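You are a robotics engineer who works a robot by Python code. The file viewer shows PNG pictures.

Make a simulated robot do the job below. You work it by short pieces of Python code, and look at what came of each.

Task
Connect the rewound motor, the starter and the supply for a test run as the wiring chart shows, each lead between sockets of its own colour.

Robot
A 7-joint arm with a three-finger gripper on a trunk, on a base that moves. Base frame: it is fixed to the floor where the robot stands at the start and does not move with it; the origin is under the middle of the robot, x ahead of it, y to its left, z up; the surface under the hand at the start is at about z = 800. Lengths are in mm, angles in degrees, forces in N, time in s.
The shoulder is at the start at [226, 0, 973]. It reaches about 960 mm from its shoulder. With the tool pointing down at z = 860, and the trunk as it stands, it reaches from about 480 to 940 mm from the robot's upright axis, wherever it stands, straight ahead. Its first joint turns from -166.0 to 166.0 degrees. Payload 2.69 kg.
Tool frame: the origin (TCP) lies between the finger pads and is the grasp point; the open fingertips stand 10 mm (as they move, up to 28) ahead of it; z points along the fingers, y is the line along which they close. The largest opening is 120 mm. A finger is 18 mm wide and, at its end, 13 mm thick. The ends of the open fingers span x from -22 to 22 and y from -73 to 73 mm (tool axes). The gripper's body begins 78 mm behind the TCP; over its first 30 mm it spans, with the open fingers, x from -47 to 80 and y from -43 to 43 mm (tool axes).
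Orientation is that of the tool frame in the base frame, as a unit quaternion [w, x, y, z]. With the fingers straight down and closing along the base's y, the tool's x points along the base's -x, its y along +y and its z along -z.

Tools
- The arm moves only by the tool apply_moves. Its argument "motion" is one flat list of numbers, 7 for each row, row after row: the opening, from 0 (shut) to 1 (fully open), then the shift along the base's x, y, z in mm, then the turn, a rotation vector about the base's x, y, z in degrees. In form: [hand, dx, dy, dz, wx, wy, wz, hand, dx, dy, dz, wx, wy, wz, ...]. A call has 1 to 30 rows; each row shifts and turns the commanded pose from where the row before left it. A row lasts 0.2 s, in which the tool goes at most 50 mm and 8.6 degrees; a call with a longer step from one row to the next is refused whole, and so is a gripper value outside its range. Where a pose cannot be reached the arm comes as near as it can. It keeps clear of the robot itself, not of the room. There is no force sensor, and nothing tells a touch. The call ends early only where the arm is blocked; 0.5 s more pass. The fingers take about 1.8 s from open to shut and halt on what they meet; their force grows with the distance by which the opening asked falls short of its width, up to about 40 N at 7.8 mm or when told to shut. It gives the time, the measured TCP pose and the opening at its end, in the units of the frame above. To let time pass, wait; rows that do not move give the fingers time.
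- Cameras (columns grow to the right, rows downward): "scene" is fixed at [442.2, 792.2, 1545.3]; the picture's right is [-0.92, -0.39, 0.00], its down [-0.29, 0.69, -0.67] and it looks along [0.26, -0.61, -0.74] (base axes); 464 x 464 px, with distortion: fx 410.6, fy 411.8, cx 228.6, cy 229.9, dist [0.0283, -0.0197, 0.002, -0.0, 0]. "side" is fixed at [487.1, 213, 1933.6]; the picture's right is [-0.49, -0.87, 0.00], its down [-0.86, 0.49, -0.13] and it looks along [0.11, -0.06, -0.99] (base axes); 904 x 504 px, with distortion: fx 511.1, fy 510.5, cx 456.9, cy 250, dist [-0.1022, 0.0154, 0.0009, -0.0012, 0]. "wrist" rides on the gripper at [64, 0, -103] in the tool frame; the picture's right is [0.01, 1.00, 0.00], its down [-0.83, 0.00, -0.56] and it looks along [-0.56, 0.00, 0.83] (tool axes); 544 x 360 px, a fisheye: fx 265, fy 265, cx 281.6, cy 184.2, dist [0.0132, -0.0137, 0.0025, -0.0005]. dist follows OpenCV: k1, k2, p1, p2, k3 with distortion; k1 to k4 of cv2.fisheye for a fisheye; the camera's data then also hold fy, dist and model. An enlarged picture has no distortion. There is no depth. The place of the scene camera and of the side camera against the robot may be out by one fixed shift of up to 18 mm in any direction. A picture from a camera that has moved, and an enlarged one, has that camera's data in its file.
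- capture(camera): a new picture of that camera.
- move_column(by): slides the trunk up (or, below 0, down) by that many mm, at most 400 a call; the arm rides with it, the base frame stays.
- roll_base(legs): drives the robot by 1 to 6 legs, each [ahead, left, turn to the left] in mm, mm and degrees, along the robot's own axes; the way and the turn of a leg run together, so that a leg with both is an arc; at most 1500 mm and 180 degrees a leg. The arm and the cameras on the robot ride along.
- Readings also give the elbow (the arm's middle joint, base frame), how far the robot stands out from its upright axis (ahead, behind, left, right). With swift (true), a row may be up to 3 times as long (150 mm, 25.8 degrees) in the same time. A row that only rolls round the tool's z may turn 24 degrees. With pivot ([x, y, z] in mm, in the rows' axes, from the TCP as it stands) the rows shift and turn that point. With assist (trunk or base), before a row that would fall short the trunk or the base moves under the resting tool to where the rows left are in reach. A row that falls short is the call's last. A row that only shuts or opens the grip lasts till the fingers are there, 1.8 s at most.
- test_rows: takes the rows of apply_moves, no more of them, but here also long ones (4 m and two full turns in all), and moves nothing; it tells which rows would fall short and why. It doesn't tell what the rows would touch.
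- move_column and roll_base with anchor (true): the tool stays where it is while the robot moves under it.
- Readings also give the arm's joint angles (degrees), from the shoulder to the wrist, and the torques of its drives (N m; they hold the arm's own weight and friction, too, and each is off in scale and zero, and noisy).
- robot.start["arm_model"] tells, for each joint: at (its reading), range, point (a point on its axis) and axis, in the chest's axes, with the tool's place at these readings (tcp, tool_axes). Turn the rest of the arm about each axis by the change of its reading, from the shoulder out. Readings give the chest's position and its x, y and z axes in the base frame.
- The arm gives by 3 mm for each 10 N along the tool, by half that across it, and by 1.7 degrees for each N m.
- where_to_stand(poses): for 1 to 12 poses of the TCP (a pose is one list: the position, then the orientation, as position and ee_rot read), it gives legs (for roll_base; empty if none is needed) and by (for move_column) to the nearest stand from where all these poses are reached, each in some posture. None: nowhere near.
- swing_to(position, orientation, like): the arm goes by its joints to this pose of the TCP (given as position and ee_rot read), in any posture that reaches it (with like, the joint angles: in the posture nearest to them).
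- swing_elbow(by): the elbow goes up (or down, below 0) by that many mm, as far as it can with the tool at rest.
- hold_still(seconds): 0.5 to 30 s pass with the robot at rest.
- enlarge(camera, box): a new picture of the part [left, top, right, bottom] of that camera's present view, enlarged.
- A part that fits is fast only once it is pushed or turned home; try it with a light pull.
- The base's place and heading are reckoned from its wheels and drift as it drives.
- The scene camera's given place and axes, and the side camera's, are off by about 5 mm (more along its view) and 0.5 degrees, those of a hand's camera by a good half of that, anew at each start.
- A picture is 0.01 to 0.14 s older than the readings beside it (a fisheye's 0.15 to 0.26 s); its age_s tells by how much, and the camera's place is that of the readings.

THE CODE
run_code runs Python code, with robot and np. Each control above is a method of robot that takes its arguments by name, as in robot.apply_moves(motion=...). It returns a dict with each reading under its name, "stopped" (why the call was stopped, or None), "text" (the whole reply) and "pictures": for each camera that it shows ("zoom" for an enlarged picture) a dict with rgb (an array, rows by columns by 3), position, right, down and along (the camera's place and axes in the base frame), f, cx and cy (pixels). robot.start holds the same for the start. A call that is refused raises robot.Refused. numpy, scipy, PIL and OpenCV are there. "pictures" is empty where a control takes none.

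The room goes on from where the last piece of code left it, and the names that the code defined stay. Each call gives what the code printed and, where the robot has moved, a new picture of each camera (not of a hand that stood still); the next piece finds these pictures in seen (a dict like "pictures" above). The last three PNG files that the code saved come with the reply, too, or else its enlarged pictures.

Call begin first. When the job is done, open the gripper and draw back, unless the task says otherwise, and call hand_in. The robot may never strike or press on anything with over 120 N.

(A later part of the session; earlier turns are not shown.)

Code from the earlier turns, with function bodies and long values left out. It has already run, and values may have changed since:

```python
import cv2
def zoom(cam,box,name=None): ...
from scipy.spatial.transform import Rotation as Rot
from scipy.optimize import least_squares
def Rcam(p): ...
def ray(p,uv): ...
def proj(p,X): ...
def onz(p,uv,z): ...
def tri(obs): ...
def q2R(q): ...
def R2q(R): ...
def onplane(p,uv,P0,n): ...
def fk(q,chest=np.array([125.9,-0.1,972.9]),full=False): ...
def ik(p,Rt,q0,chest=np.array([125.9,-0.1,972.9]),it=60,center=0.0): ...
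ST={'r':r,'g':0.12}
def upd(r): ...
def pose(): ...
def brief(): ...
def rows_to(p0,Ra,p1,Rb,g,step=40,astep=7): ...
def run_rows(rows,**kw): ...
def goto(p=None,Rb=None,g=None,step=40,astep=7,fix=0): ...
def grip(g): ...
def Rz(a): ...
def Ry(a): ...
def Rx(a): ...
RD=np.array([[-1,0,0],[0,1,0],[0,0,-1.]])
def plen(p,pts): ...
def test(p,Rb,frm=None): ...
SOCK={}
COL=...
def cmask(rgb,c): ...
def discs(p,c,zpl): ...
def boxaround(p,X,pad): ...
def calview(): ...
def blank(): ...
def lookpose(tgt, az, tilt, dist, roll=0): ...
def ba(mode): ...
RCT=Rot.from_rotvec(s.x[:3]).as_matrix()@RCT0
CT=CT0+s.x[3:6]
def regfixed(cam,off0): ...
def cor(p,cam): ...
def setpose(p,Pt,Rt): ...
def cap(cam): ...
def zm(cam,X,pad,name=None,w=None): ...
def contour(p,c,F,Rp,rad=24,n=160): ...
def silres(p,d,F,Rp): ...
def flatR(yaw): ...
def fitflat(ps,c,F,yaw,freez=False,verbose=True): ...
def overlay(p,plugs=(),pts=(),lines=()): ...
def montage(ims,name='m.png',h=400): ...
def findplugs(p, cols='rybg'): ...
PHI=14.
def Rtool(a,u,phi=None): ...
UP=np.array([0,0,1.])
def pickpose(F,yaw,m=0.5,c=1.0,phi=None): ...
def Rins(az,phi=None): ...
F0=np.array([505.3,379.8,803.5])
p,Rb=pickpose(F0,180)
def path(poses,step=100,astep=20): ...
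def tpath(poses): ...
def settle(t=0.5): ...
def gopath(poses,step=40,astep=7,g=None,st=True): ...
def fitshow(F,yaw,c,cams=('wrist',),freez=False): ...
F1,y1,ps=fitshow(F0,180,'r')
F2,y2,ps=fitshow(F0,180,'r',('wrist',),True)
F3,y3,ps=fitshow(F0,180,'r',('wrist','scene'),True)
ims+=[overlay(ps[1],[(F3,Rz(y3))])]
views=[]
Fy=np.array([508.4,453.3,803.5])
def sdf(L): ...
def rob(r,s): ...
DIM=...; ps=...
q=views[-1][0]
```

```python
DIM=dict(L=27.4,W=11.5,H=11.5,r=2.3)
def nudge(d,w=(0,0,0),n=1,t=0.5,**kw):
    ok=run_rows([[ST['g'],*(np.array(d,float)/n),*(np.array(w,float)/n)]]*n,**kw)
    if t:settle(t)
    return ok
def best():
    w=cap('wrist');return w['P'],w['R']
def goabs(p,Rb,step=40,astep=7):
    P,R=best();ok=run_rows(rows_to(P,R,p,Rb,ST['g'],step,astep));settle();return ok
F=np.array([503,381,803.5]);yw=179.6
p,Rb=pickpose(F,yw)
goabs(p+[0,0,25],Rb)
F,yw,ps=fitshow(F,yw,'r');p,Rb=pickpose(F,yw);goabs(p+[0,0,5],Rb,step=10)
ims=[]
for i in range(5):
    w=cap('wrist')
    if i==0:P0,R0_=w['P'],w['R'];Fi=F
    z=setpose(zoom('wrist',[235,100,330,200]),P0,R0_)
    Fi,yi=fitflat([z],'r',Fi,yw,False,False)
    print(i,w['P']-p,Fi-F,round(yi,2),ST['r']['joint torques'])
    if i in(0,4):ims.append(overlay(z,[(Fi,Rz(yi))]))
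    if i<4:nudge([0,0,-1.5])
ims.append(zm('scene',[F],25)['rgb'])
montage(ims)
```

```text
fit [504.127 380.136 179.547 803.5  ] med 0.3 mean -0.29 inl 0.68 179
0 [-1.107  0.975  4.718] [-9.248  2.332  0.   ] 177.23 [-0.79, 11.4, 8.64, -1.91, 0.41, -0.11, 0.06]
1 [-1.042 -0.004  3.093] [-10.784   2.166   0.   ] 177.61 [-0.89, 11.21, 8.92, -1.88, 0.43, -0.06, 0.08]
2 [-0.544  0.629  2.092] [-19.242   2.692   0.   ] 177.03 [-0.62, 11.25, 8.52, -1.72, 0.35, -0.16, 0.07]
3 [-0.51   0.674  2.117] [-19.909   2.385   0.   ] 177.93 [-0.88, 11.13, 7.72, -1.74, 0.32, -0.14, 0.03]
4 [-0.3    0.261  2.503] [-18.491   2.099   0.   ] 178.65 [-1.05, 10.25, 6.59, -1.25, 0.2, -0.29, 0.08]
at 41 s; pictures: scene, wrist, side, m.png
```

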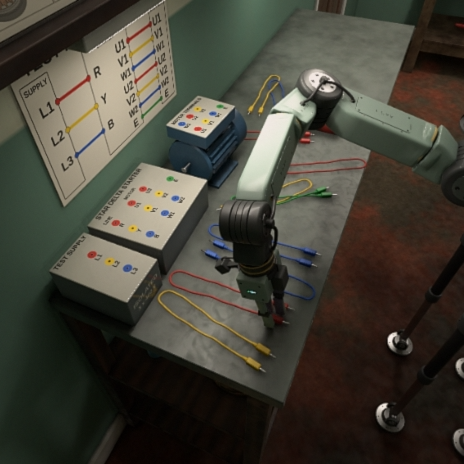

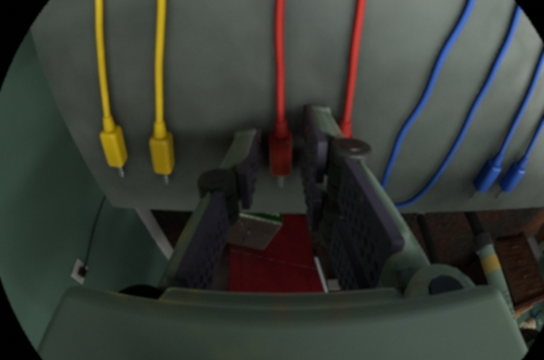

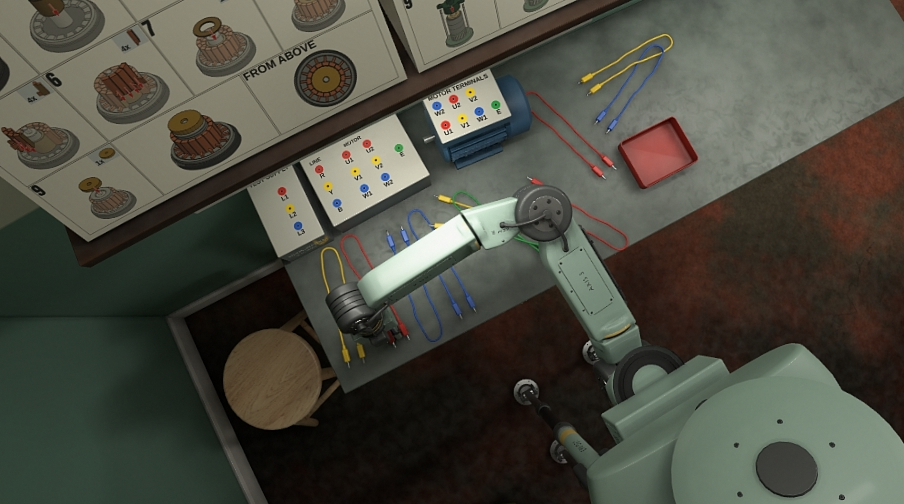

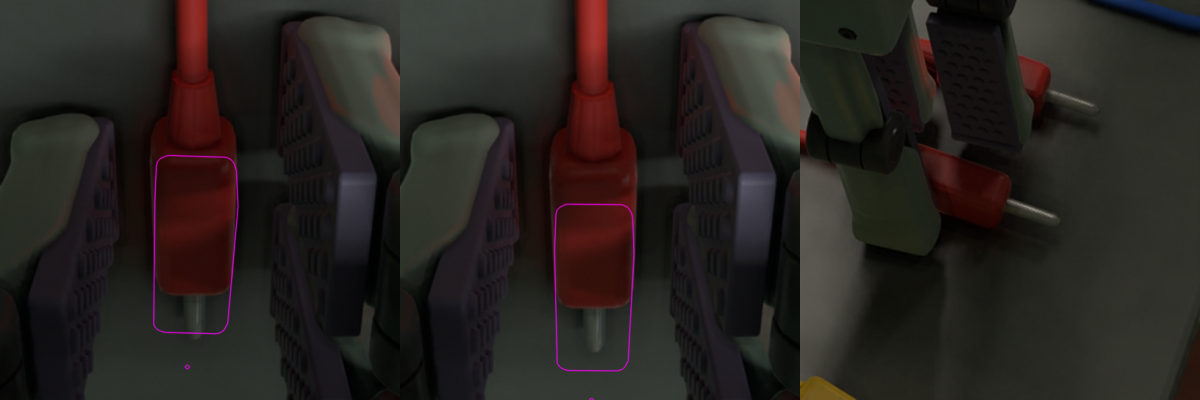

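```python
def cmask(rgb,c):
    h=cv2.cvtColor(cv2.GaussianBlur(rgb,(3,3),0),cv2.COLOR_RGB2HSV).astype(int);H,S,V=h[...,0],h[...,1],h[...,2]
    if c=='r':return ((H<10)|(H>168))&(S>115)&(V>26)
    if c=='y':return (H>16)&(H<33)&(S>135)&(V>34)
    if c=='b':return (H>103)&(H<123)&(S>118)&(V>30)
    if c=='g':return (H>53)&(H<80)&(S>120)&(V>26)
ZT=798.0
nudge([0,0,3.8])
z=cor(zoom('wrist',[235,100,330,200]),'wrist');Fi,yi=fitflat([z],'r',F,yw,False);ims=[overlay(z,[(Fi,Rz(yi))])]
print(z['P'],(Fi-z['P'])@z['R'])
grip(0.0);settle();brief()
ims.append(zoom('wrist',[235,100,330,200])['rgb'])
nudge([0,0,30],n=3);brief()
ims.append(zoom('wrist',[235,100,330,200])['rgb'])
ims.append(zm('scene',[F+[0,0,30]],20)['rgb'])
montage(ims)
```

```text
fit [503.437 380.642 179.668 804.   ] med 0.47 mean 0.47 inl 0.57 157
[531.598 379.718 833.556] [-20.265  -0.686  35.444]
pos [529.6, 379.2, 834.4] q [0.0, 0.993, -0.004, -0.121] gap 12.0 J [2.9, 106.7, -92.0, 96.8, -59.7, 85.4, 92.5] elbow [572.1, 17.6, 1074.4] chest [125.4, -0.9, 974.0] base [-0.0, -1.6, 0.2] stopped None
pos [531.5, 381.1, 864.6] q [0.0, 0.993, -0.004, -0.121] gap 12.0 J [2.9, 108.8, -89.7, 95.4, -57.4, 87.9, 92.4] elbow [564.9, 17.6, 1089.6] chest [125.4, -0.9, 974.0] base [-0.0, -1.6, 0.2] stopped None
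at 45 s; pictures: scene, wrist, side, m.png
```

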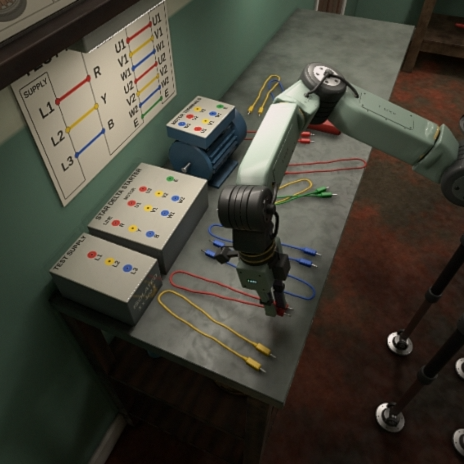

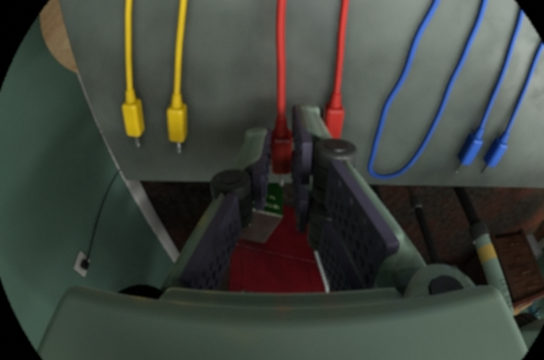

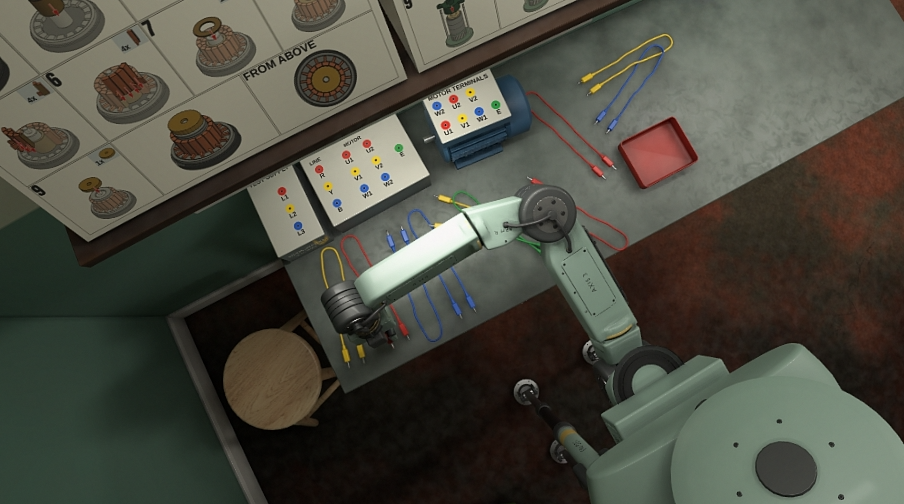

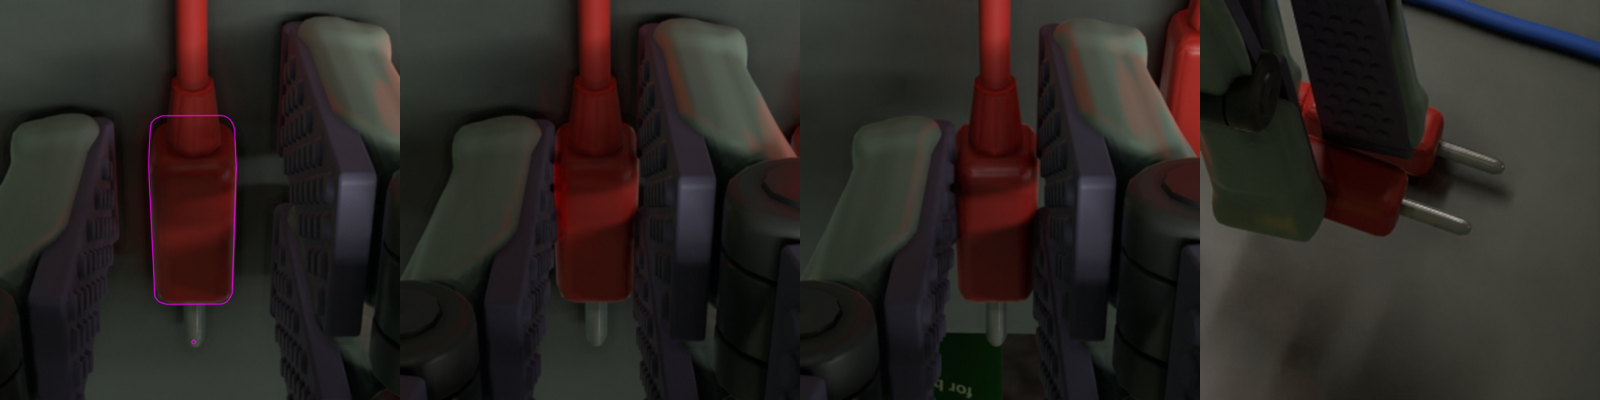

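```python
DIM=dict(L=28.,W=12.,H=12.,r=2.4)
HF=np.array([-20.3,-0.2,35.4])   # plug front face in tool frame
def Rplug_t(phi=None):
    ph=np.radians(PHI if phi is None else phi);a=np.array([-np.cos(ph),0,np.sin(ph)]);u=np.array([-np.sin(ph),0,-np.cos(ph)]);return np.c_[a,np.cross(u,a),u]
HR=Rplug_t()
def inspose(k,h,az=0,off=(0,0,0)):
    # pin tip h mm above the socket
    Rp=np.c_[-UP,np.cross(-Rz(az)[:,0],-UP),-Rz(az)[:,0]];Rt=Rp@HR.T
    return SOCK[k]+np.array(off,float)+UP*(14+h)-Rt@HF,Rt
P,R=best()
pi,Ri=inspose('L1',70,0,(-120,0,0));print(pi,Ri)
gopath([(P+[20,0,70],R),(pi,Ri)],step=25,astep=6);brief()
```

```text
[745.8   425.753 999.623] [[ 0.242  0.     0.97 ]
 [ 0.    -1.     0.   ]
 [ 0.97   0.    -0.242]]
pos [743.5, 423.0, 998.3] q [0.0, 0.789, -0.001, 0.615] gap 12.0 J [-5.9, 115.4, -99.7, 99.4, -139.8, 96.7, 105.0] elbow [549.6, 70.3, 1120.1] chest [127.0, 0.6, 972.7] base [-0.0, -1.6, 0.2] stopped None
at 50 s; pictures: scene, wrist, side
```

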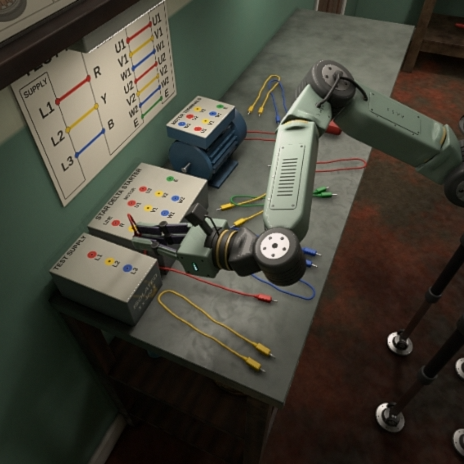

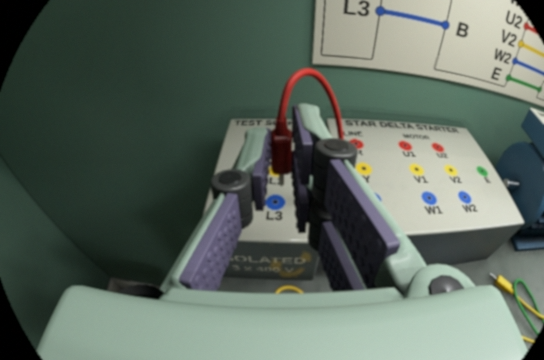

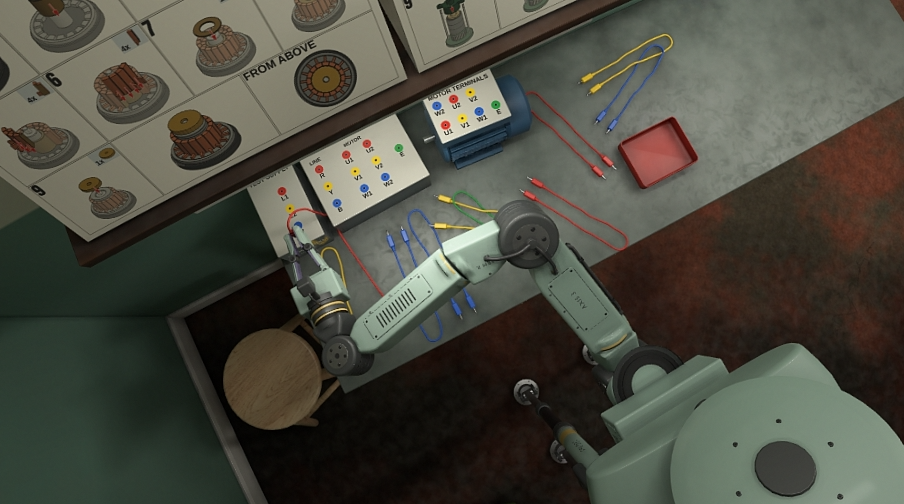

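```python
pi,Ri=inspose('L1',30);gopath([(pi,Ri)],step=20)
pi,Ri=inspose('L1',8);goabs(pi,Ri,step=10);brief()
def look3(k,name='m.png',cams=('wrist','scene','side')):
    w=cap('wrist');F=w['P']+w['R']@HF;Rp=w['R']@HR;ps=[]
    for cam in cams:
        ps.append(zm(cam,[SOCK[k],F-30*Rp[:,0]],{'wrist':24,'scene':10,'side':10}[cam],w=w if cam=='wrist' else None))
    ims=[overlay(q,[(F,Rp)],[SOCK[k]]) for q in ps]
    ims=[i[:,200:704] if i.shape[1]>800 else i for i in ims]
    montage(ims,name,h=480);print('tip-sock',F+14*Rp[:,0]-SOCK[k],'axis',Rp[:,0]);return ps
ps=look3('L1')
```

```text
pos [863.7, 425.1, 937.6] q [0.0, 0.786, -0.002, 0.618] gap 12.0 J [-7.3, 106.3, -106.4, 81.4, -148.7, 81.5, 101.6] elbow [567.1, 77.9, 1063.2] chest [127.0, 0.6, 972.7] base [-0.0, -1.6, 0.2] stopped None
tip-sock [-0.597 -0.053  8.512] axis [ 0.006  0.003 -1.   ]
at 55 s; pictures: scene, wrist, side, m.png
```

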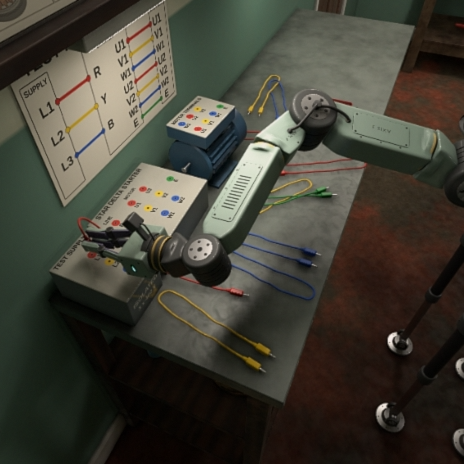

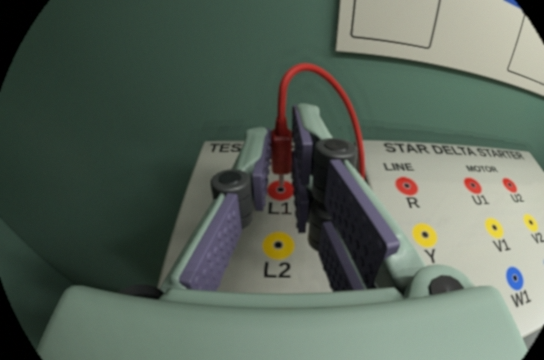

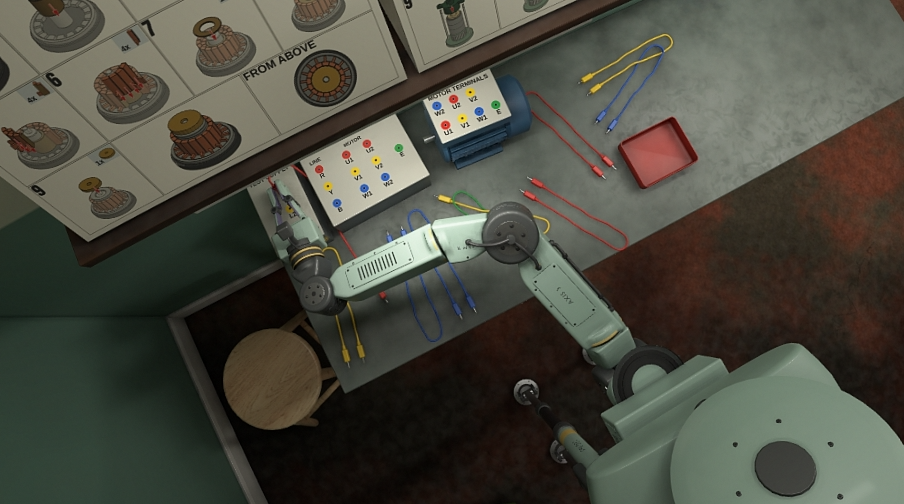

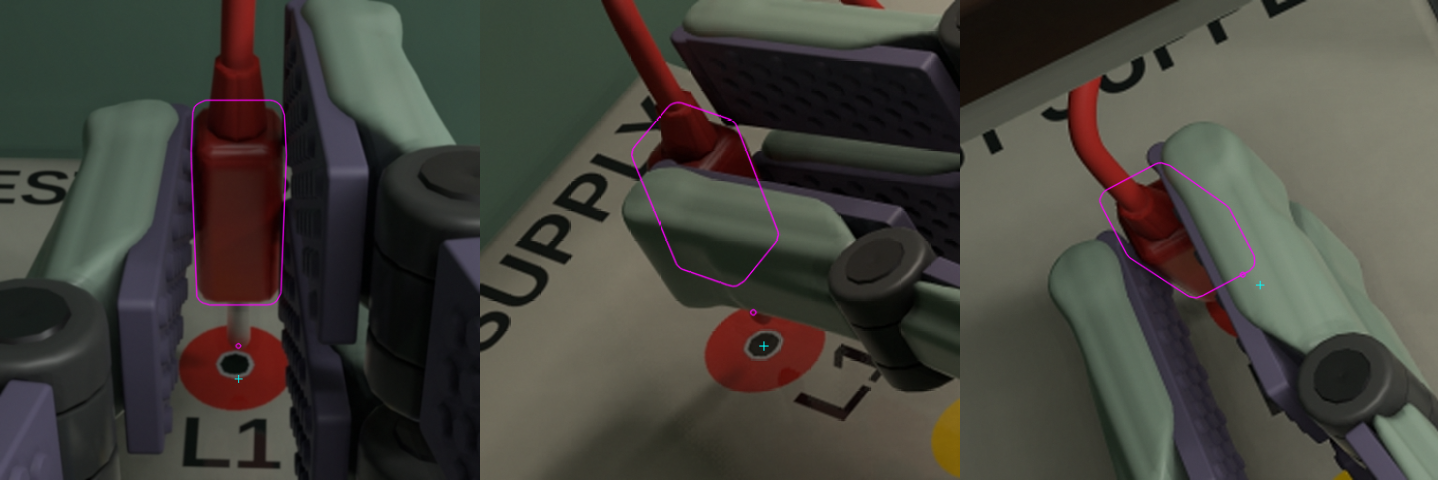

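```python
def discpts(p,k,tol=4.0):
    m=cmask(p['rgb'],COL[k]).astype(np.uint8)
    cs,_=cv2.findContours(m,cv2.RETR_EXTERNAL,cv2.CHAIN_APPROX_NONE)
    cs=[c[:,0,:] for c in cs if len(c)>20]
    if not cs:return None
    u=np.concatenate(cs).astype(float);u=u[(u.min(1)>1)&(u[:,0]<m.shape[1]-2)&(u[:,1]<m.shape[0]-2)]
    if len(u)<20:return None
    d=ray(p,u);u=u[d[:,2]<-0.1]
    if len(u)<20:return None
    X=onz(p,u,SOCK[k][2])[:,:2];sel=np.abs(np.linalg.norm(X-SOCK[k][:2],axis=1)-9)<tol+1;X=X[sel]
    if len(X)<20:return None
    rs=np.random.RandomState(0);bst=None
    for i in range(150):
        a,b=X[rs.randint(len(X),size=2)];h=np.linalg.norm(a-b)/2
        if not 3<h<8.5:continue
        n=np.array([a[1]-b[1],b[0]-a[0]])/(2*h)*np.sqrt(9.05**2-h*h)
        for c in((a+b)/2+n,(a+b)/2-n):
            if np.linalg.norm(c-SOCK[k][:2])>tol:continue
            inl=np.abs(np.linalg.norm(X-c,axis=1)-9.05)<0.4
            if bst is None or inl.sum()>bst[0]:bst=(inl.sum(),c,inl)
    if bst is None:return None
    c=bst[1];Xi=X[bst[2]];ang=np.arctan2(*(Xi-c).T);cov=len(set((ang//(np.pi/12)).tolist()))/24
    if cov<0.55:return None
    s=least_squares(lambda x:np.linalg.norm(Xi-x[:2],axis=1)-x[2],np.r_[c,9.05]) if cov>0.75 else least_squares(lambda x:np.linalg.norm(Xi-x[:2],axis=1)-9.05,c)
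    return np.r_[s.x[:2],SOCK[k][2]],cov
USED=set()
def wristpose(k0,verbose=True):
    w=cap('wrist');obs={}
    cand=[k for k in SOCK if k not in USED and np.linalg.norm(SOCK[k]-w['position'])<290]
    for k in cand:
        u=proj(w,SOCK[k])
        if not(55<u[0]<520 and 12<u[1]<285):continue
        if k!=k0 and cmask(w['rgb'][max(0,int(u[1])-12):int(u[1])+12,int(u[0])-12:int(u[0])+12],COL[k]).sum()<25:continue
        z=setpose(zoom('wrist',boxaround(w,[SOCK[k]],33)),w['P'],w['R']);d=discpts(z,k)
        if d is not None:
            v=Rcam(z)@(d[0]-z['position']);obs[k]=(v/np.linalg.norm(v),d[1])
    def f(x):
        Rt=Rot.from_rotvec(x[:3]).as_matrix()@w['R'];C=w['P']+x[3:]+Rt@CT;res=[]
        for k,(v,cov) in obs.items():res+=list(rob(np.cross(RCT@Rt.T@(SOCK[k]-C),v)/(0.12 if cov>0.75 else 0.25),3))
        return np.r_[res,np.degrees(x[:3])/0.15,x[3:]/1.0]
    s=least_squares(f,np.zeros(6));Rt=Rot.from_rotvec(s.x[:3]).as_matrix()@w['R']
    w2=setpose(w,w['P']+s.x[3:],Rt);w2['obs']=obs
    if verbose:print('pnp',list(obs),'d',s.x[3:],np.degrees(s.x[:3]),'rms',np.sqrt(np.mean(s.fun**2)).round(2))
    return w2
w=wristpose('L1')
zw=setpose(ps[0],w['P'],w['R'])
print(proj(zw,SOCK['L1'])*480/544)
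tip,e=tri([(zw,np.array([239,345])*544/480),(ps[1],np.array([284,320])*464/480)]);print(tip-SOCK['L1'],e,(tip-w['P'])@w['R'],HF+14*HR[:,0])
a=zm('scene',[SOCK['L1']+[0,0,6]],8);b=setpose(zoom('wrist',[260,150,305,205]),w['P'],w['R'])
montage([overlay(b,[],[SOCK['L1'],tip]),overlay(a,[],[SOCK['L1'],tip])],h=464)
```

```text
pnp ['L1', 'L2', 'R', 'Y', 'sU1', 'sV1', 'sW1', 'sU2'] d [-1.257 -0.544 -1.522] [0.083 0.026 0.045] rms 0.42
[234.96  366.324]
[-1.483 -0.629  6.455] [0.146 0.146] [-34.298  -0.082  39.29 ] [-33.884  -0.2    38.787]
at 55 s; pictures: m.png
```

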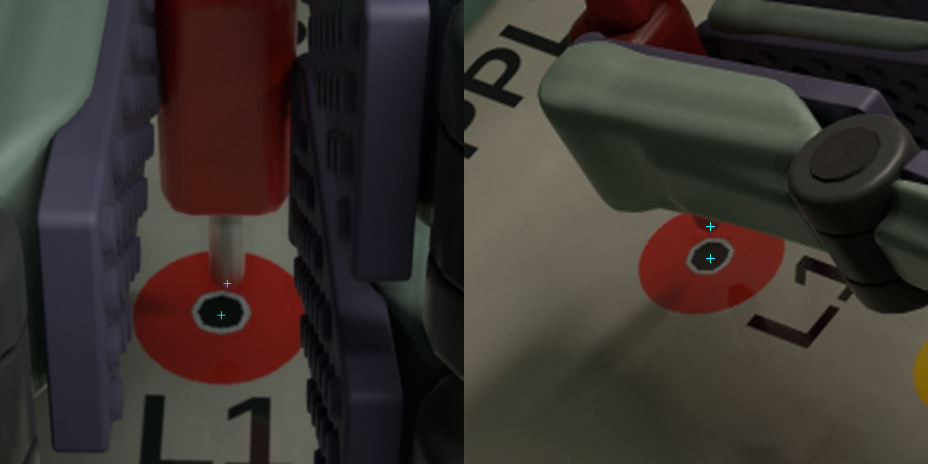

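```python
HT=np.array([-34.2,-0.1,39.2])
def tiperr(k,verbose=True):
    w=wristpose(k,verbose);e=w['P']+w['R']@HT-SOCK[k];return e,w
def servo(k,h,tol=0.35,n=4):
    for i in range(n):
        e,w=tiperr(k,False);print('  tip',e,len(w['obs']))
        if np.linalg.norm(e[:2])<tol and abs(e[2]-h)<1.0:return True,e,w
        nudge([-e[0],-e[1],h-e[2]])
    e,w=tiperr(k,False);print('  tip',e,len(w['obs']));return np.linalg.norm(e[:2])<0.7,e,w
WB=[250,115,315,205]
ok,e,w=servo('L1',3.0)
ims=[zoom('wrist',WB)['rgb']]
if ok:
    nudge([0,0,-8],n=4);e,w=tiperr('L1');print(e,ST['r']['joint torques']);ims.append(zoom('wrist',WB)['rgb']);ims.append(zm('scene',[SOCK['L1']+[0,0,14]],16)['rgb'])
montage(ims)
```

```text
tip [-1.535 -0.622  6.558] 8
  tip [ 0.005 -0.026  2.65 ] 8
pnp ['L1', 'L2', 'Y', 'sV1'] d [-2.105 -0.872 -1.857] [ 0.096  0.014 -0.009] rms 0.73
[ 0.134  0.047 -3.462] [-0.9, 13.56, 7.11, -2.38, -0.58, 0.28, 0.04]
at 57 s; pictures: scene, wrist, side, m.png
```

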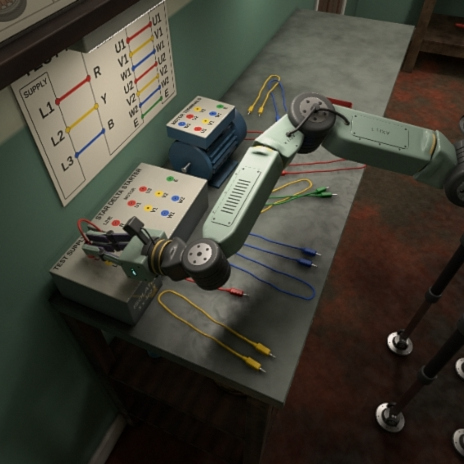

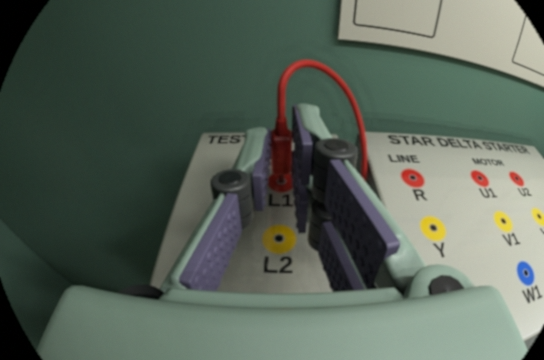

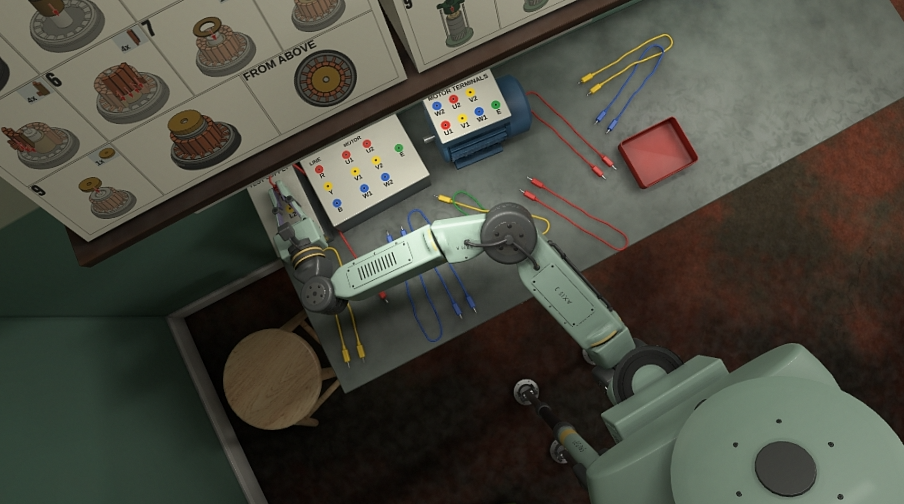

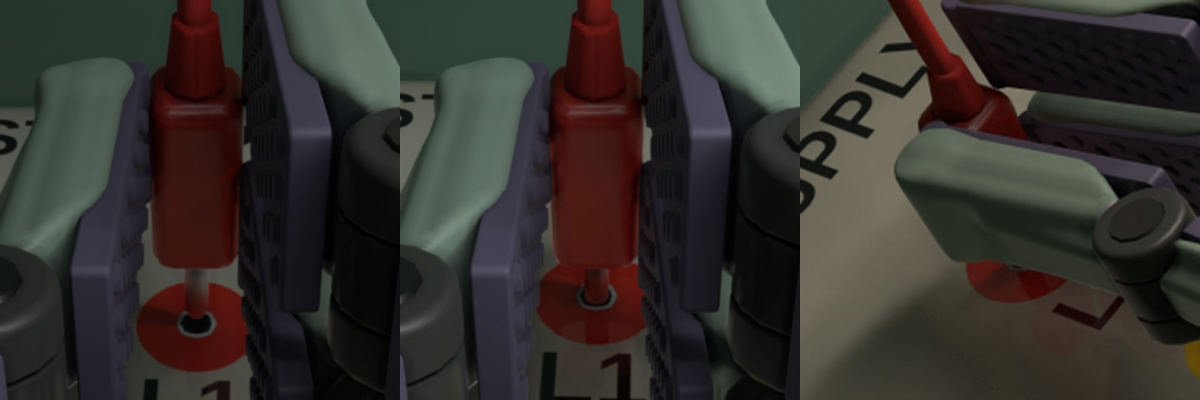

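```python
ims=[];cmd=-5.35
for i in range(6):
    nudge([0,0,-3],n=2);cmd-=3
    e,w=tiperr('L1',False);print(round(cmd,1),e,len(w['obs']),(w['R']@HR)[:,0],ST['r']['joint torques'],ST['r']['finger_gap'])
    if i%2==1:ims.append(zoom('wrist',WB)['rgb'])
    if e[2]-cmd>5.5:break
ims.append(zoom('wrist',WB)['rgb'])
ims.append(zm('scene',[SOCK['L1']+[0,0,14]],16)['rgb'])
montage(ims[-4:])
```

```text
-8.3 [ 0.07   0.05  -6.543] 6 [ 0.006  0.004 -1.   ] [-0.8, 13.23, 7.11, -2.19, -0.6, 0.37, 0.11] 12.0
-11.3 [ 0.097  0.029 -7.633] 6 [ 0.01   0.004 -1.   ] [-1.03, 12.44, 6.43, -1.65, -0.03, 0.14, 0.05] 12.0
-14.3 [ 0.121  0.071 -8.674] 5 [ 0.012  0.003 -1.   ] [-1.13, 11.45, 5.55, -1.55, 0.26, -0.67, 0.1] 12.0
at 61 s; pictures: scene, wrist, side, m.png
```

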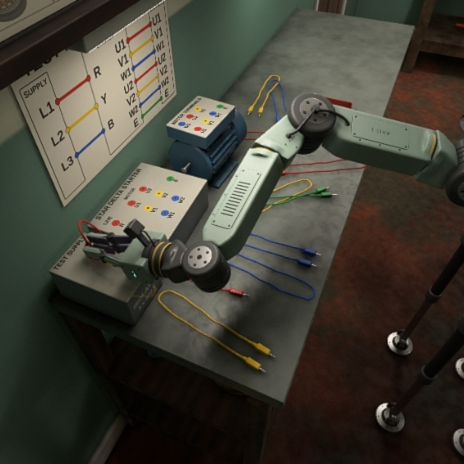

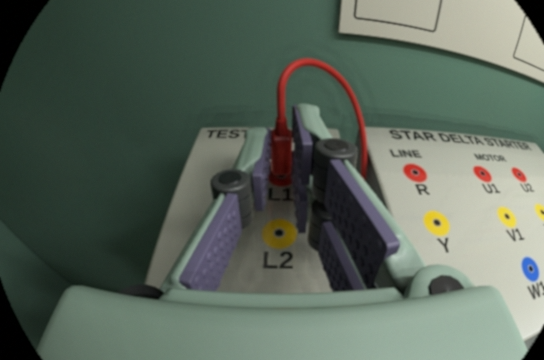

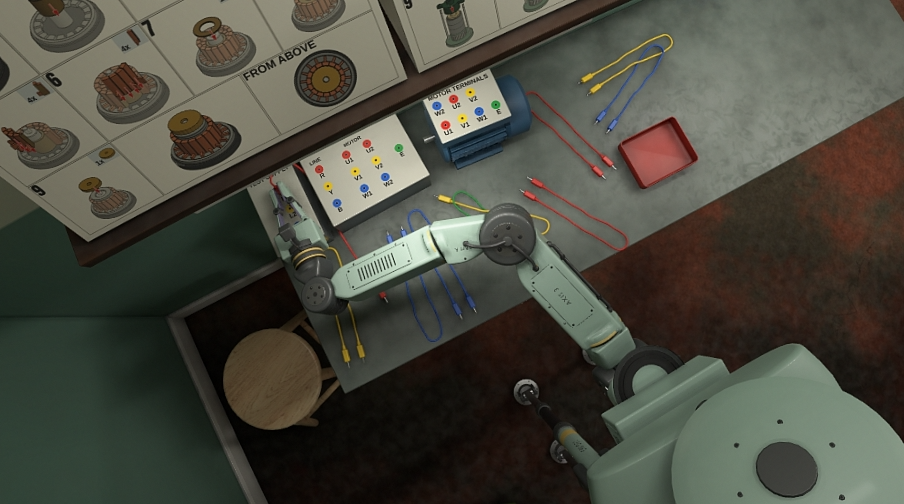

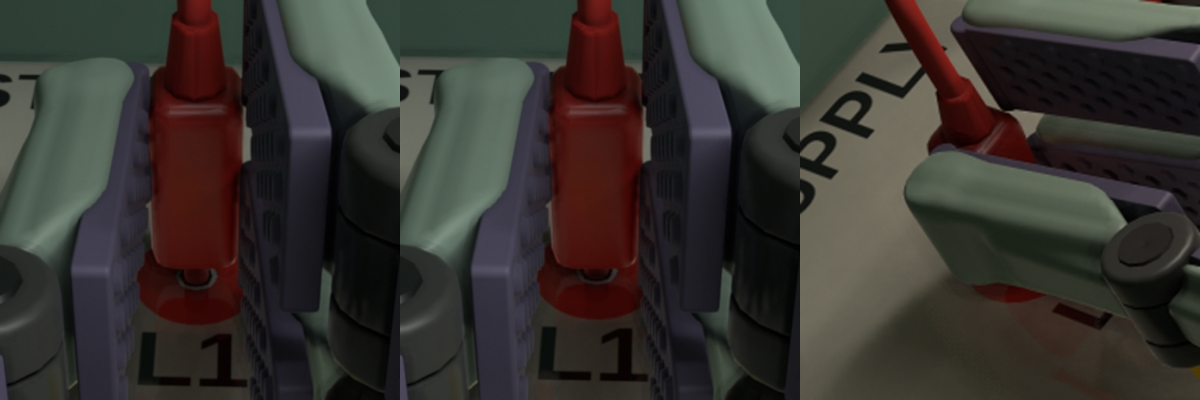

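```python
def jz(pt):
    r=ST['r'];pp,RR,pts,axs=fk(r['joint angles'],np.array(r['chest position']),True)
    return np.cross(axs,pt-pts)[:,2]/1000
def fz(t0,pt):
    j=jz(pt);d=np.array(ST['r']['joint torques'])-t0;return -(j@d)/(j@j)
t0=np.array([-0.85,13.4,7.11,-2.28,-0.59,0.32,0.07]);print(jz(SOCK['L1']),fz(t0,SOCK['L1']))
ims=[]
for i in range(7):
    nudge([0,0,-2.5],n=2);cmd-=2.5
    e,w=tiperr('L1',False);Fz=fz(t0,SOCK['L1']);print(round(cmd,1),e,len(w['obs']),(w['R']@HR)[:,0],round(Fz,1),ST['r']['finger_gap'],ST['r']['position'])
    ims.append(zoom('wrist',WB)['rgb'])
    if Fz>20 or e[2]<-14.3:break
ims.append(zm('scene',[SOCK['L1']+[0,0,14]],16)['rgb'])
montage(ims[-4:])
```

```text
[ 0.     0.722  0.316 -0.19  -0.248  0.059 -0.001] 3.1952541944853134
-16.9 [ 0.24  -0.014 -9.386] 5 [ 0.018  0.004 -1.   ] 5.3 12.0 [866.4, 425.9, 921.7]
-19.4 [  0.218  -0.04  -13.168] 5 [ 0.014  0.003 -1.   ] 3.6 12.0 [865.6, 426.1, 917.9]
-21.9 [  0.195   0.028 -13.534] 3 [ 0.02   0.005 -1.   ] 6.1 12.0 [866.3, 426.6, 918.7]
-24.4 [  0.295  -0.002 -13.602] 3 [ 0.026  0.006 -1.   ] 9.5 12.0 [866.1, 426.6, 918.5]
-26.9 [  0.368  -0.055 -13.682] 4 [ 0.027  0.005 -1.   ] 11.2 12.0 [866.0, 426.7, 918.5]
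-29.4 [  0.183   0.075 -13.421] 2 [ 0.031  0.008 -0.999] 13.5 12.0 [865.8, 426.6, 918.3]
-31.9 [  0.33    0.012 -13.574] 2 [ 0.035  0.007 -0.999] 15.9 12.0 [865.1, 425.9, 918.0]
at 69 s; pictures: scene, wrist, side, m.png
```

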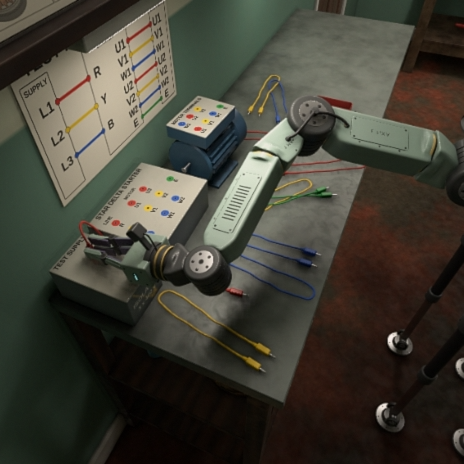

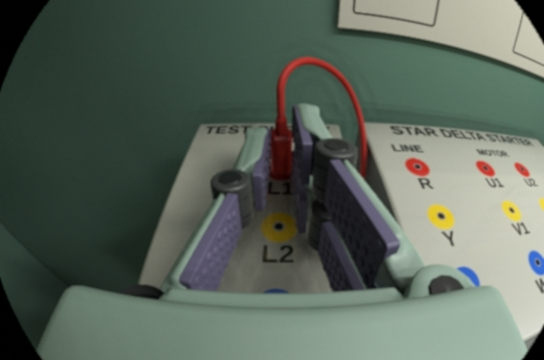

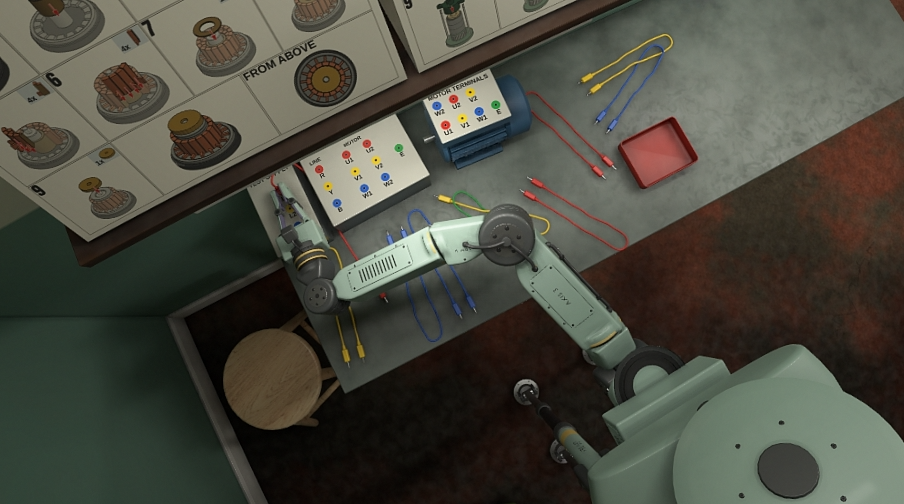

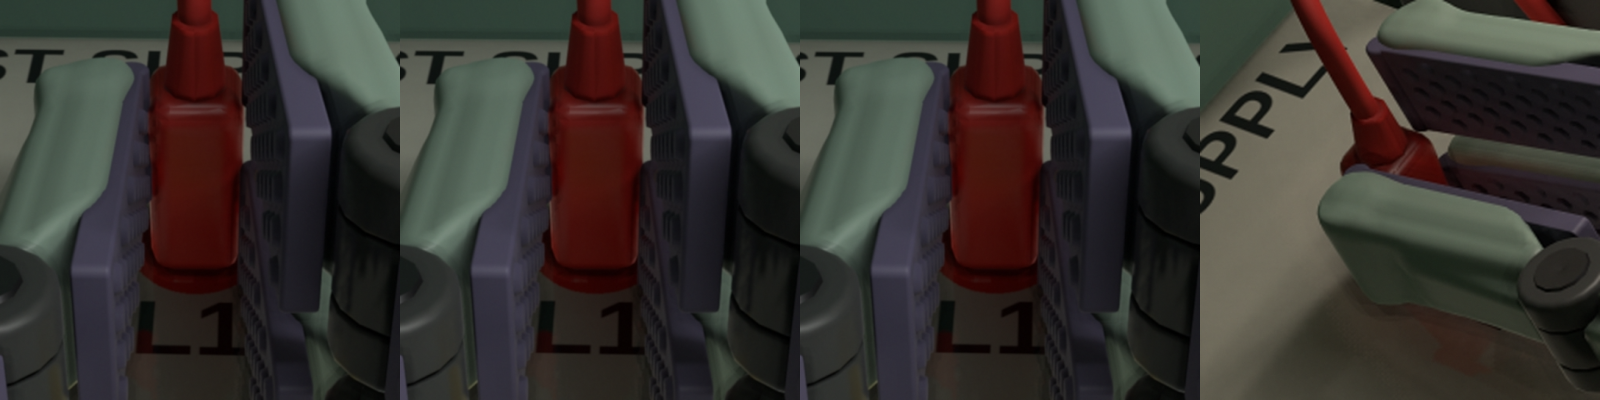

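```python
for d in(12,4,2.5,2):
    nudge([0,0,d],n=3);cmd+=d
    e,w=tiperr('L1',False);Fz=fz(t0,SOCK['L1']);print(round(cmd,1),e,len(w['obs']),(w['R']@HR)[:,0],round(Fz,1),ST['r']['position'])
    if e[2]>-12.5:break
montage([zoom('wrist',WB)['rgb']])
```

```text
-19.9 [  0.11    0.016 -13.597] 2 [ 0.012  0.003 -1.   ] 3.9 [865.8, 426.7, 917.7]
-15.9 [  0.166  -0.011 -13.651] 5 [ 0.007  0.002 -1.   ] 0.1 [866.0, 426.6, 917.9]
-13.4 [  0.104  -0.001 -13.674] 5 [-0.     0.001 -1.   ] -4.0 [866.2, 426.7, 918.1]
-11.4 [  0.099   0.024 -11.891] 5 [-0.004  0.002 -1.   ] -8.0 [866.6, 425.7, 920.0]
at 74 s; pictures: scene, wrist, side, m.png
```

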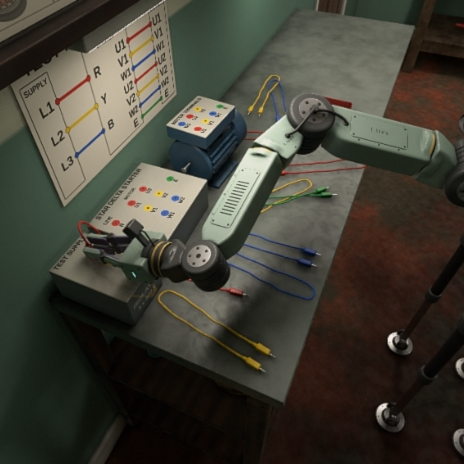

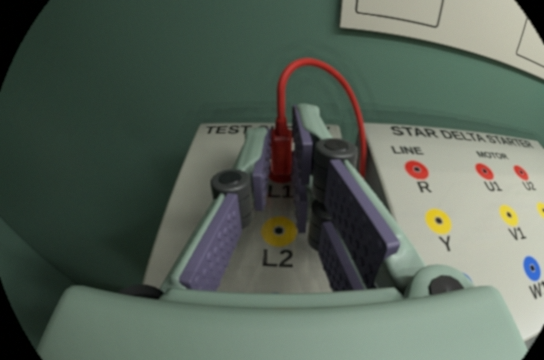

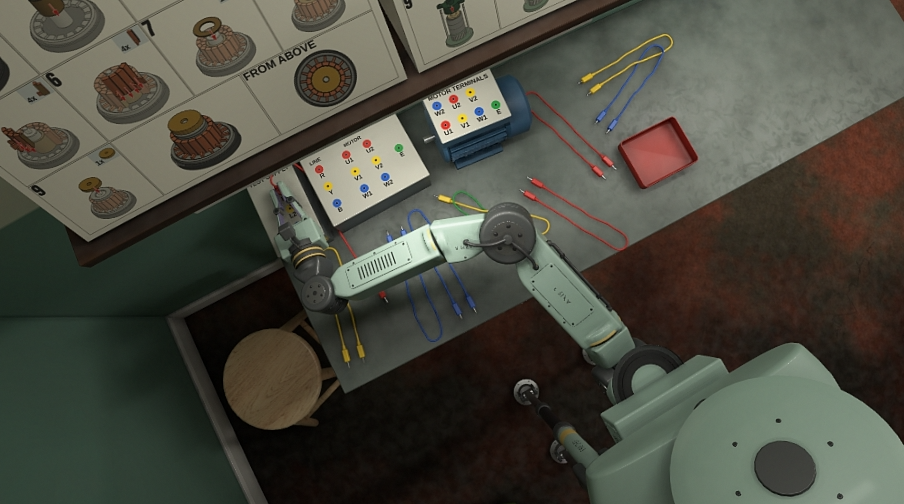

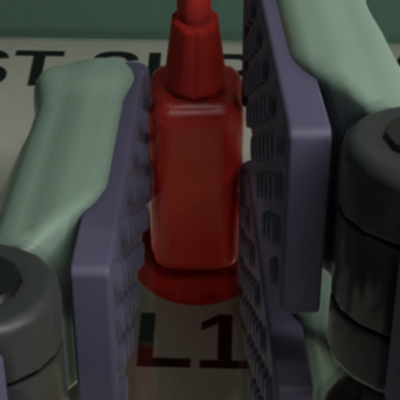

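```python
nudge([0,0,-14],n=5);cmd-=14
e,w=tiperr('L1',False);print(round(cmd,1),e,round(fz(t0,SOCK['L1']),1))
nudge([0,0,9],n=3);cmd+=9
e,w=tiperr('L1',False);print(round(cmd,1),e,round(fz(t0,SOCK['L1']),1))
grip(0.17);settle()
nudge([0,0,6],n=2,t=0);nudge([-45,0,12],n=4)
def seatR(az):return np.c_[-UP,np.cross(-Rz(az)[:,0],-UP),-Rz(az)[:,0]]
USED.add('L1')
w=wristpose('L2')
a=setpose(zoom('wrist',boxaround(w,[SOCK['L1'],SOCK['L1']+[0,0,40]],16)),w['P'],w['R']);b=zm('scene',[SOCK['L1'],SOCK['L1']+[0,0,40]],8)
montage([a['rgb'],overlay(a,[(SOCK['L1'],seatR(0))]),b['rgb']],h=464)
```

```text
-25.4 [  0.172   0.056 -13.394] 6.9
-16.4 [  0.183   0.003 -13.633] -0.1
pnp ['L2', 'L3', 'R', 'Y', 'B', 'sU1', 'sV1', 'sW1', 'sV2'] d [-1.472 -0.228 -1.247] [ 0.035 -0.007  0.024] rms 0.4
at 81 s; pictures: scene, wrist, side, m.png
```

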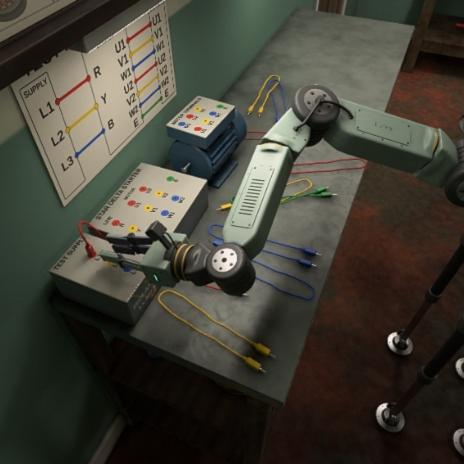

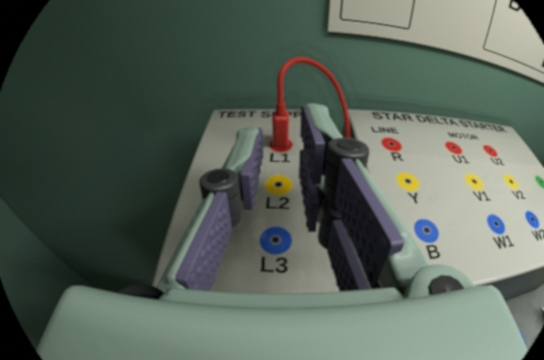

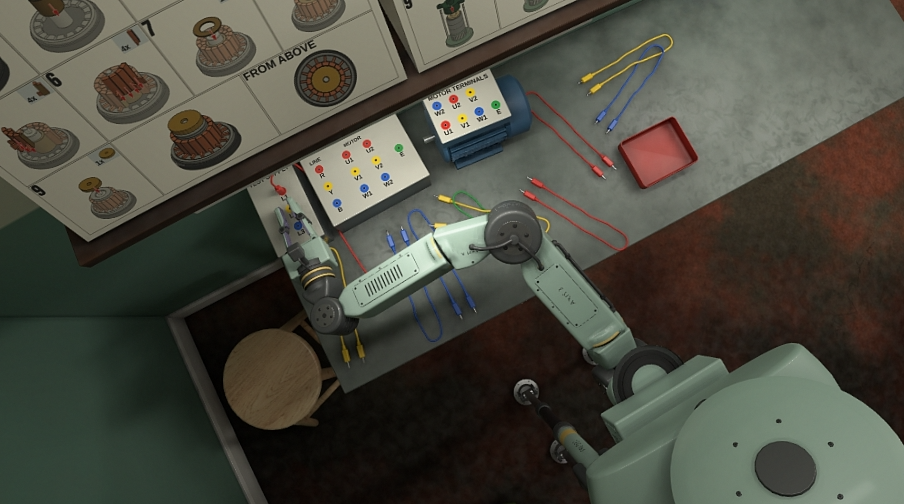

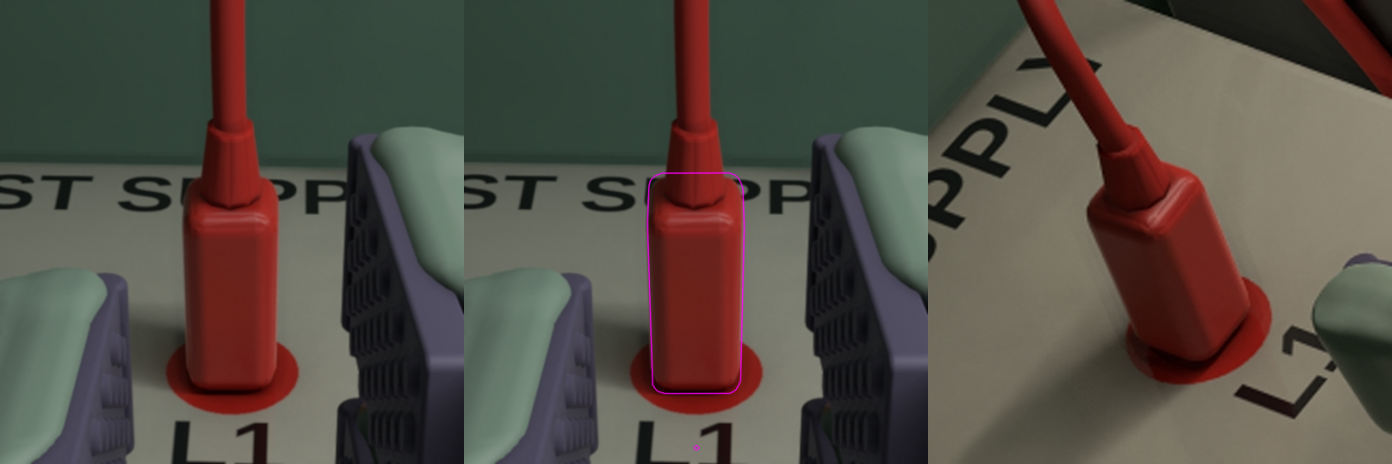

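```python
def fitseat(ps,k,az=0,verbose=True):
    c=COL[k];x=np.array([0,0,0.5,az,0,0.])
    def FR(x):return SOCK[k]+x[:3],Rot.from_rotvec([x[4],x[5],0],degrees=True).as_matrix()@seatR(x[3])
    for it in range(2):
        F,Rp=FR(x);ds=[contour(p,c,F,Rp,21) for p in ps];out=[]
        for p,d in zip(ps,ds):
            r_,L=silres(p,d,F,Rp);out.append(d[(L[:,0]>-30)&(L[:,0]<-9)&(np.abs(r_)<2.5)])
        s=least_squares(lambda x:np.concatenate([rob(silres(p,d,*FR(x))[0],0.25) for p,d in zip(ps,out)]+[x[:2]*1.5,x[4:]*0.5,[(x[3]-az)*0.02]]),x);x=s.x
    if verbose:print('seat',k,x,np.median(np.abs(s.fun)).round(2))
    return FR(x)
DIM=dict(L=27.6,W=11.7,H=11.7,r=2.4)
fitseat([a,b],'L1')
e,w=tiperr('L2',False);e=w['P']+w['R']@HT-SOCK['L1'];print(e)
nudge([-e[0],-e[1],-9.5-e[2]],n=5)
USED.discard('L1');e,w=tiperr('L1',False);print(e)
grip(0);settle();e,w=tiperr('L1',False);print(e,ST['r']['finger_gap']);i0=zoom('wrist',WB)['rgb']
nudge([0,0,-13],n=5);e,w=tiperr('L1',False);print(e,round(fz(t0,SOCK['L1']),1));i1=zoom('wrist',WB)['rgb']
nudge([0,0,10],n=3);e,w=tiperr('L1',False);print(e,round(fz(t0,SOCK['L1']),1))
grip(0.17);settle();nudge([0,0,2],t=0);nudge([-45,0,12],n=4);USED.add('L1')
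w=wristpose('L2')
a=setpose(zoom('wrist',boxaround(w,[SOCK['L1'],SOCK['L1']+[0,0,40]],16)),w['P'],w['R']);b=zm('scene',[SOCK['L1'],SOCK['L1']+[0,0,40]],8)
fr=fitseat([a,b],'L1')
montage([i0,i1,overlay(a,[fr]),overlay(b,[fr])],h=360)
```

```text
seat L1 [ 0.03  -0.074  0.029 -1.855 -0.039 -0.051] 0.12
[-44.781  -0.526   2.773]
[ 0.368  0.463 -9.329]
[ 0.421  0.248 -9.468] 12.1
[ 0.498  0.026 -9.437] 11.7
[ 0.419  0.025 -9.411] 2.2
pnp ['L2', 'L3', 'Y', 'B'] d [-1.817  0.547 -1.793] [0.041 0.033 0.013] rms 0.63
seat L1 [-0.053 -0.113 -0.096 -2.738  0.023 -0.276] 0.12
at 91 s; pictures: scene, wrist, side, m.png
```

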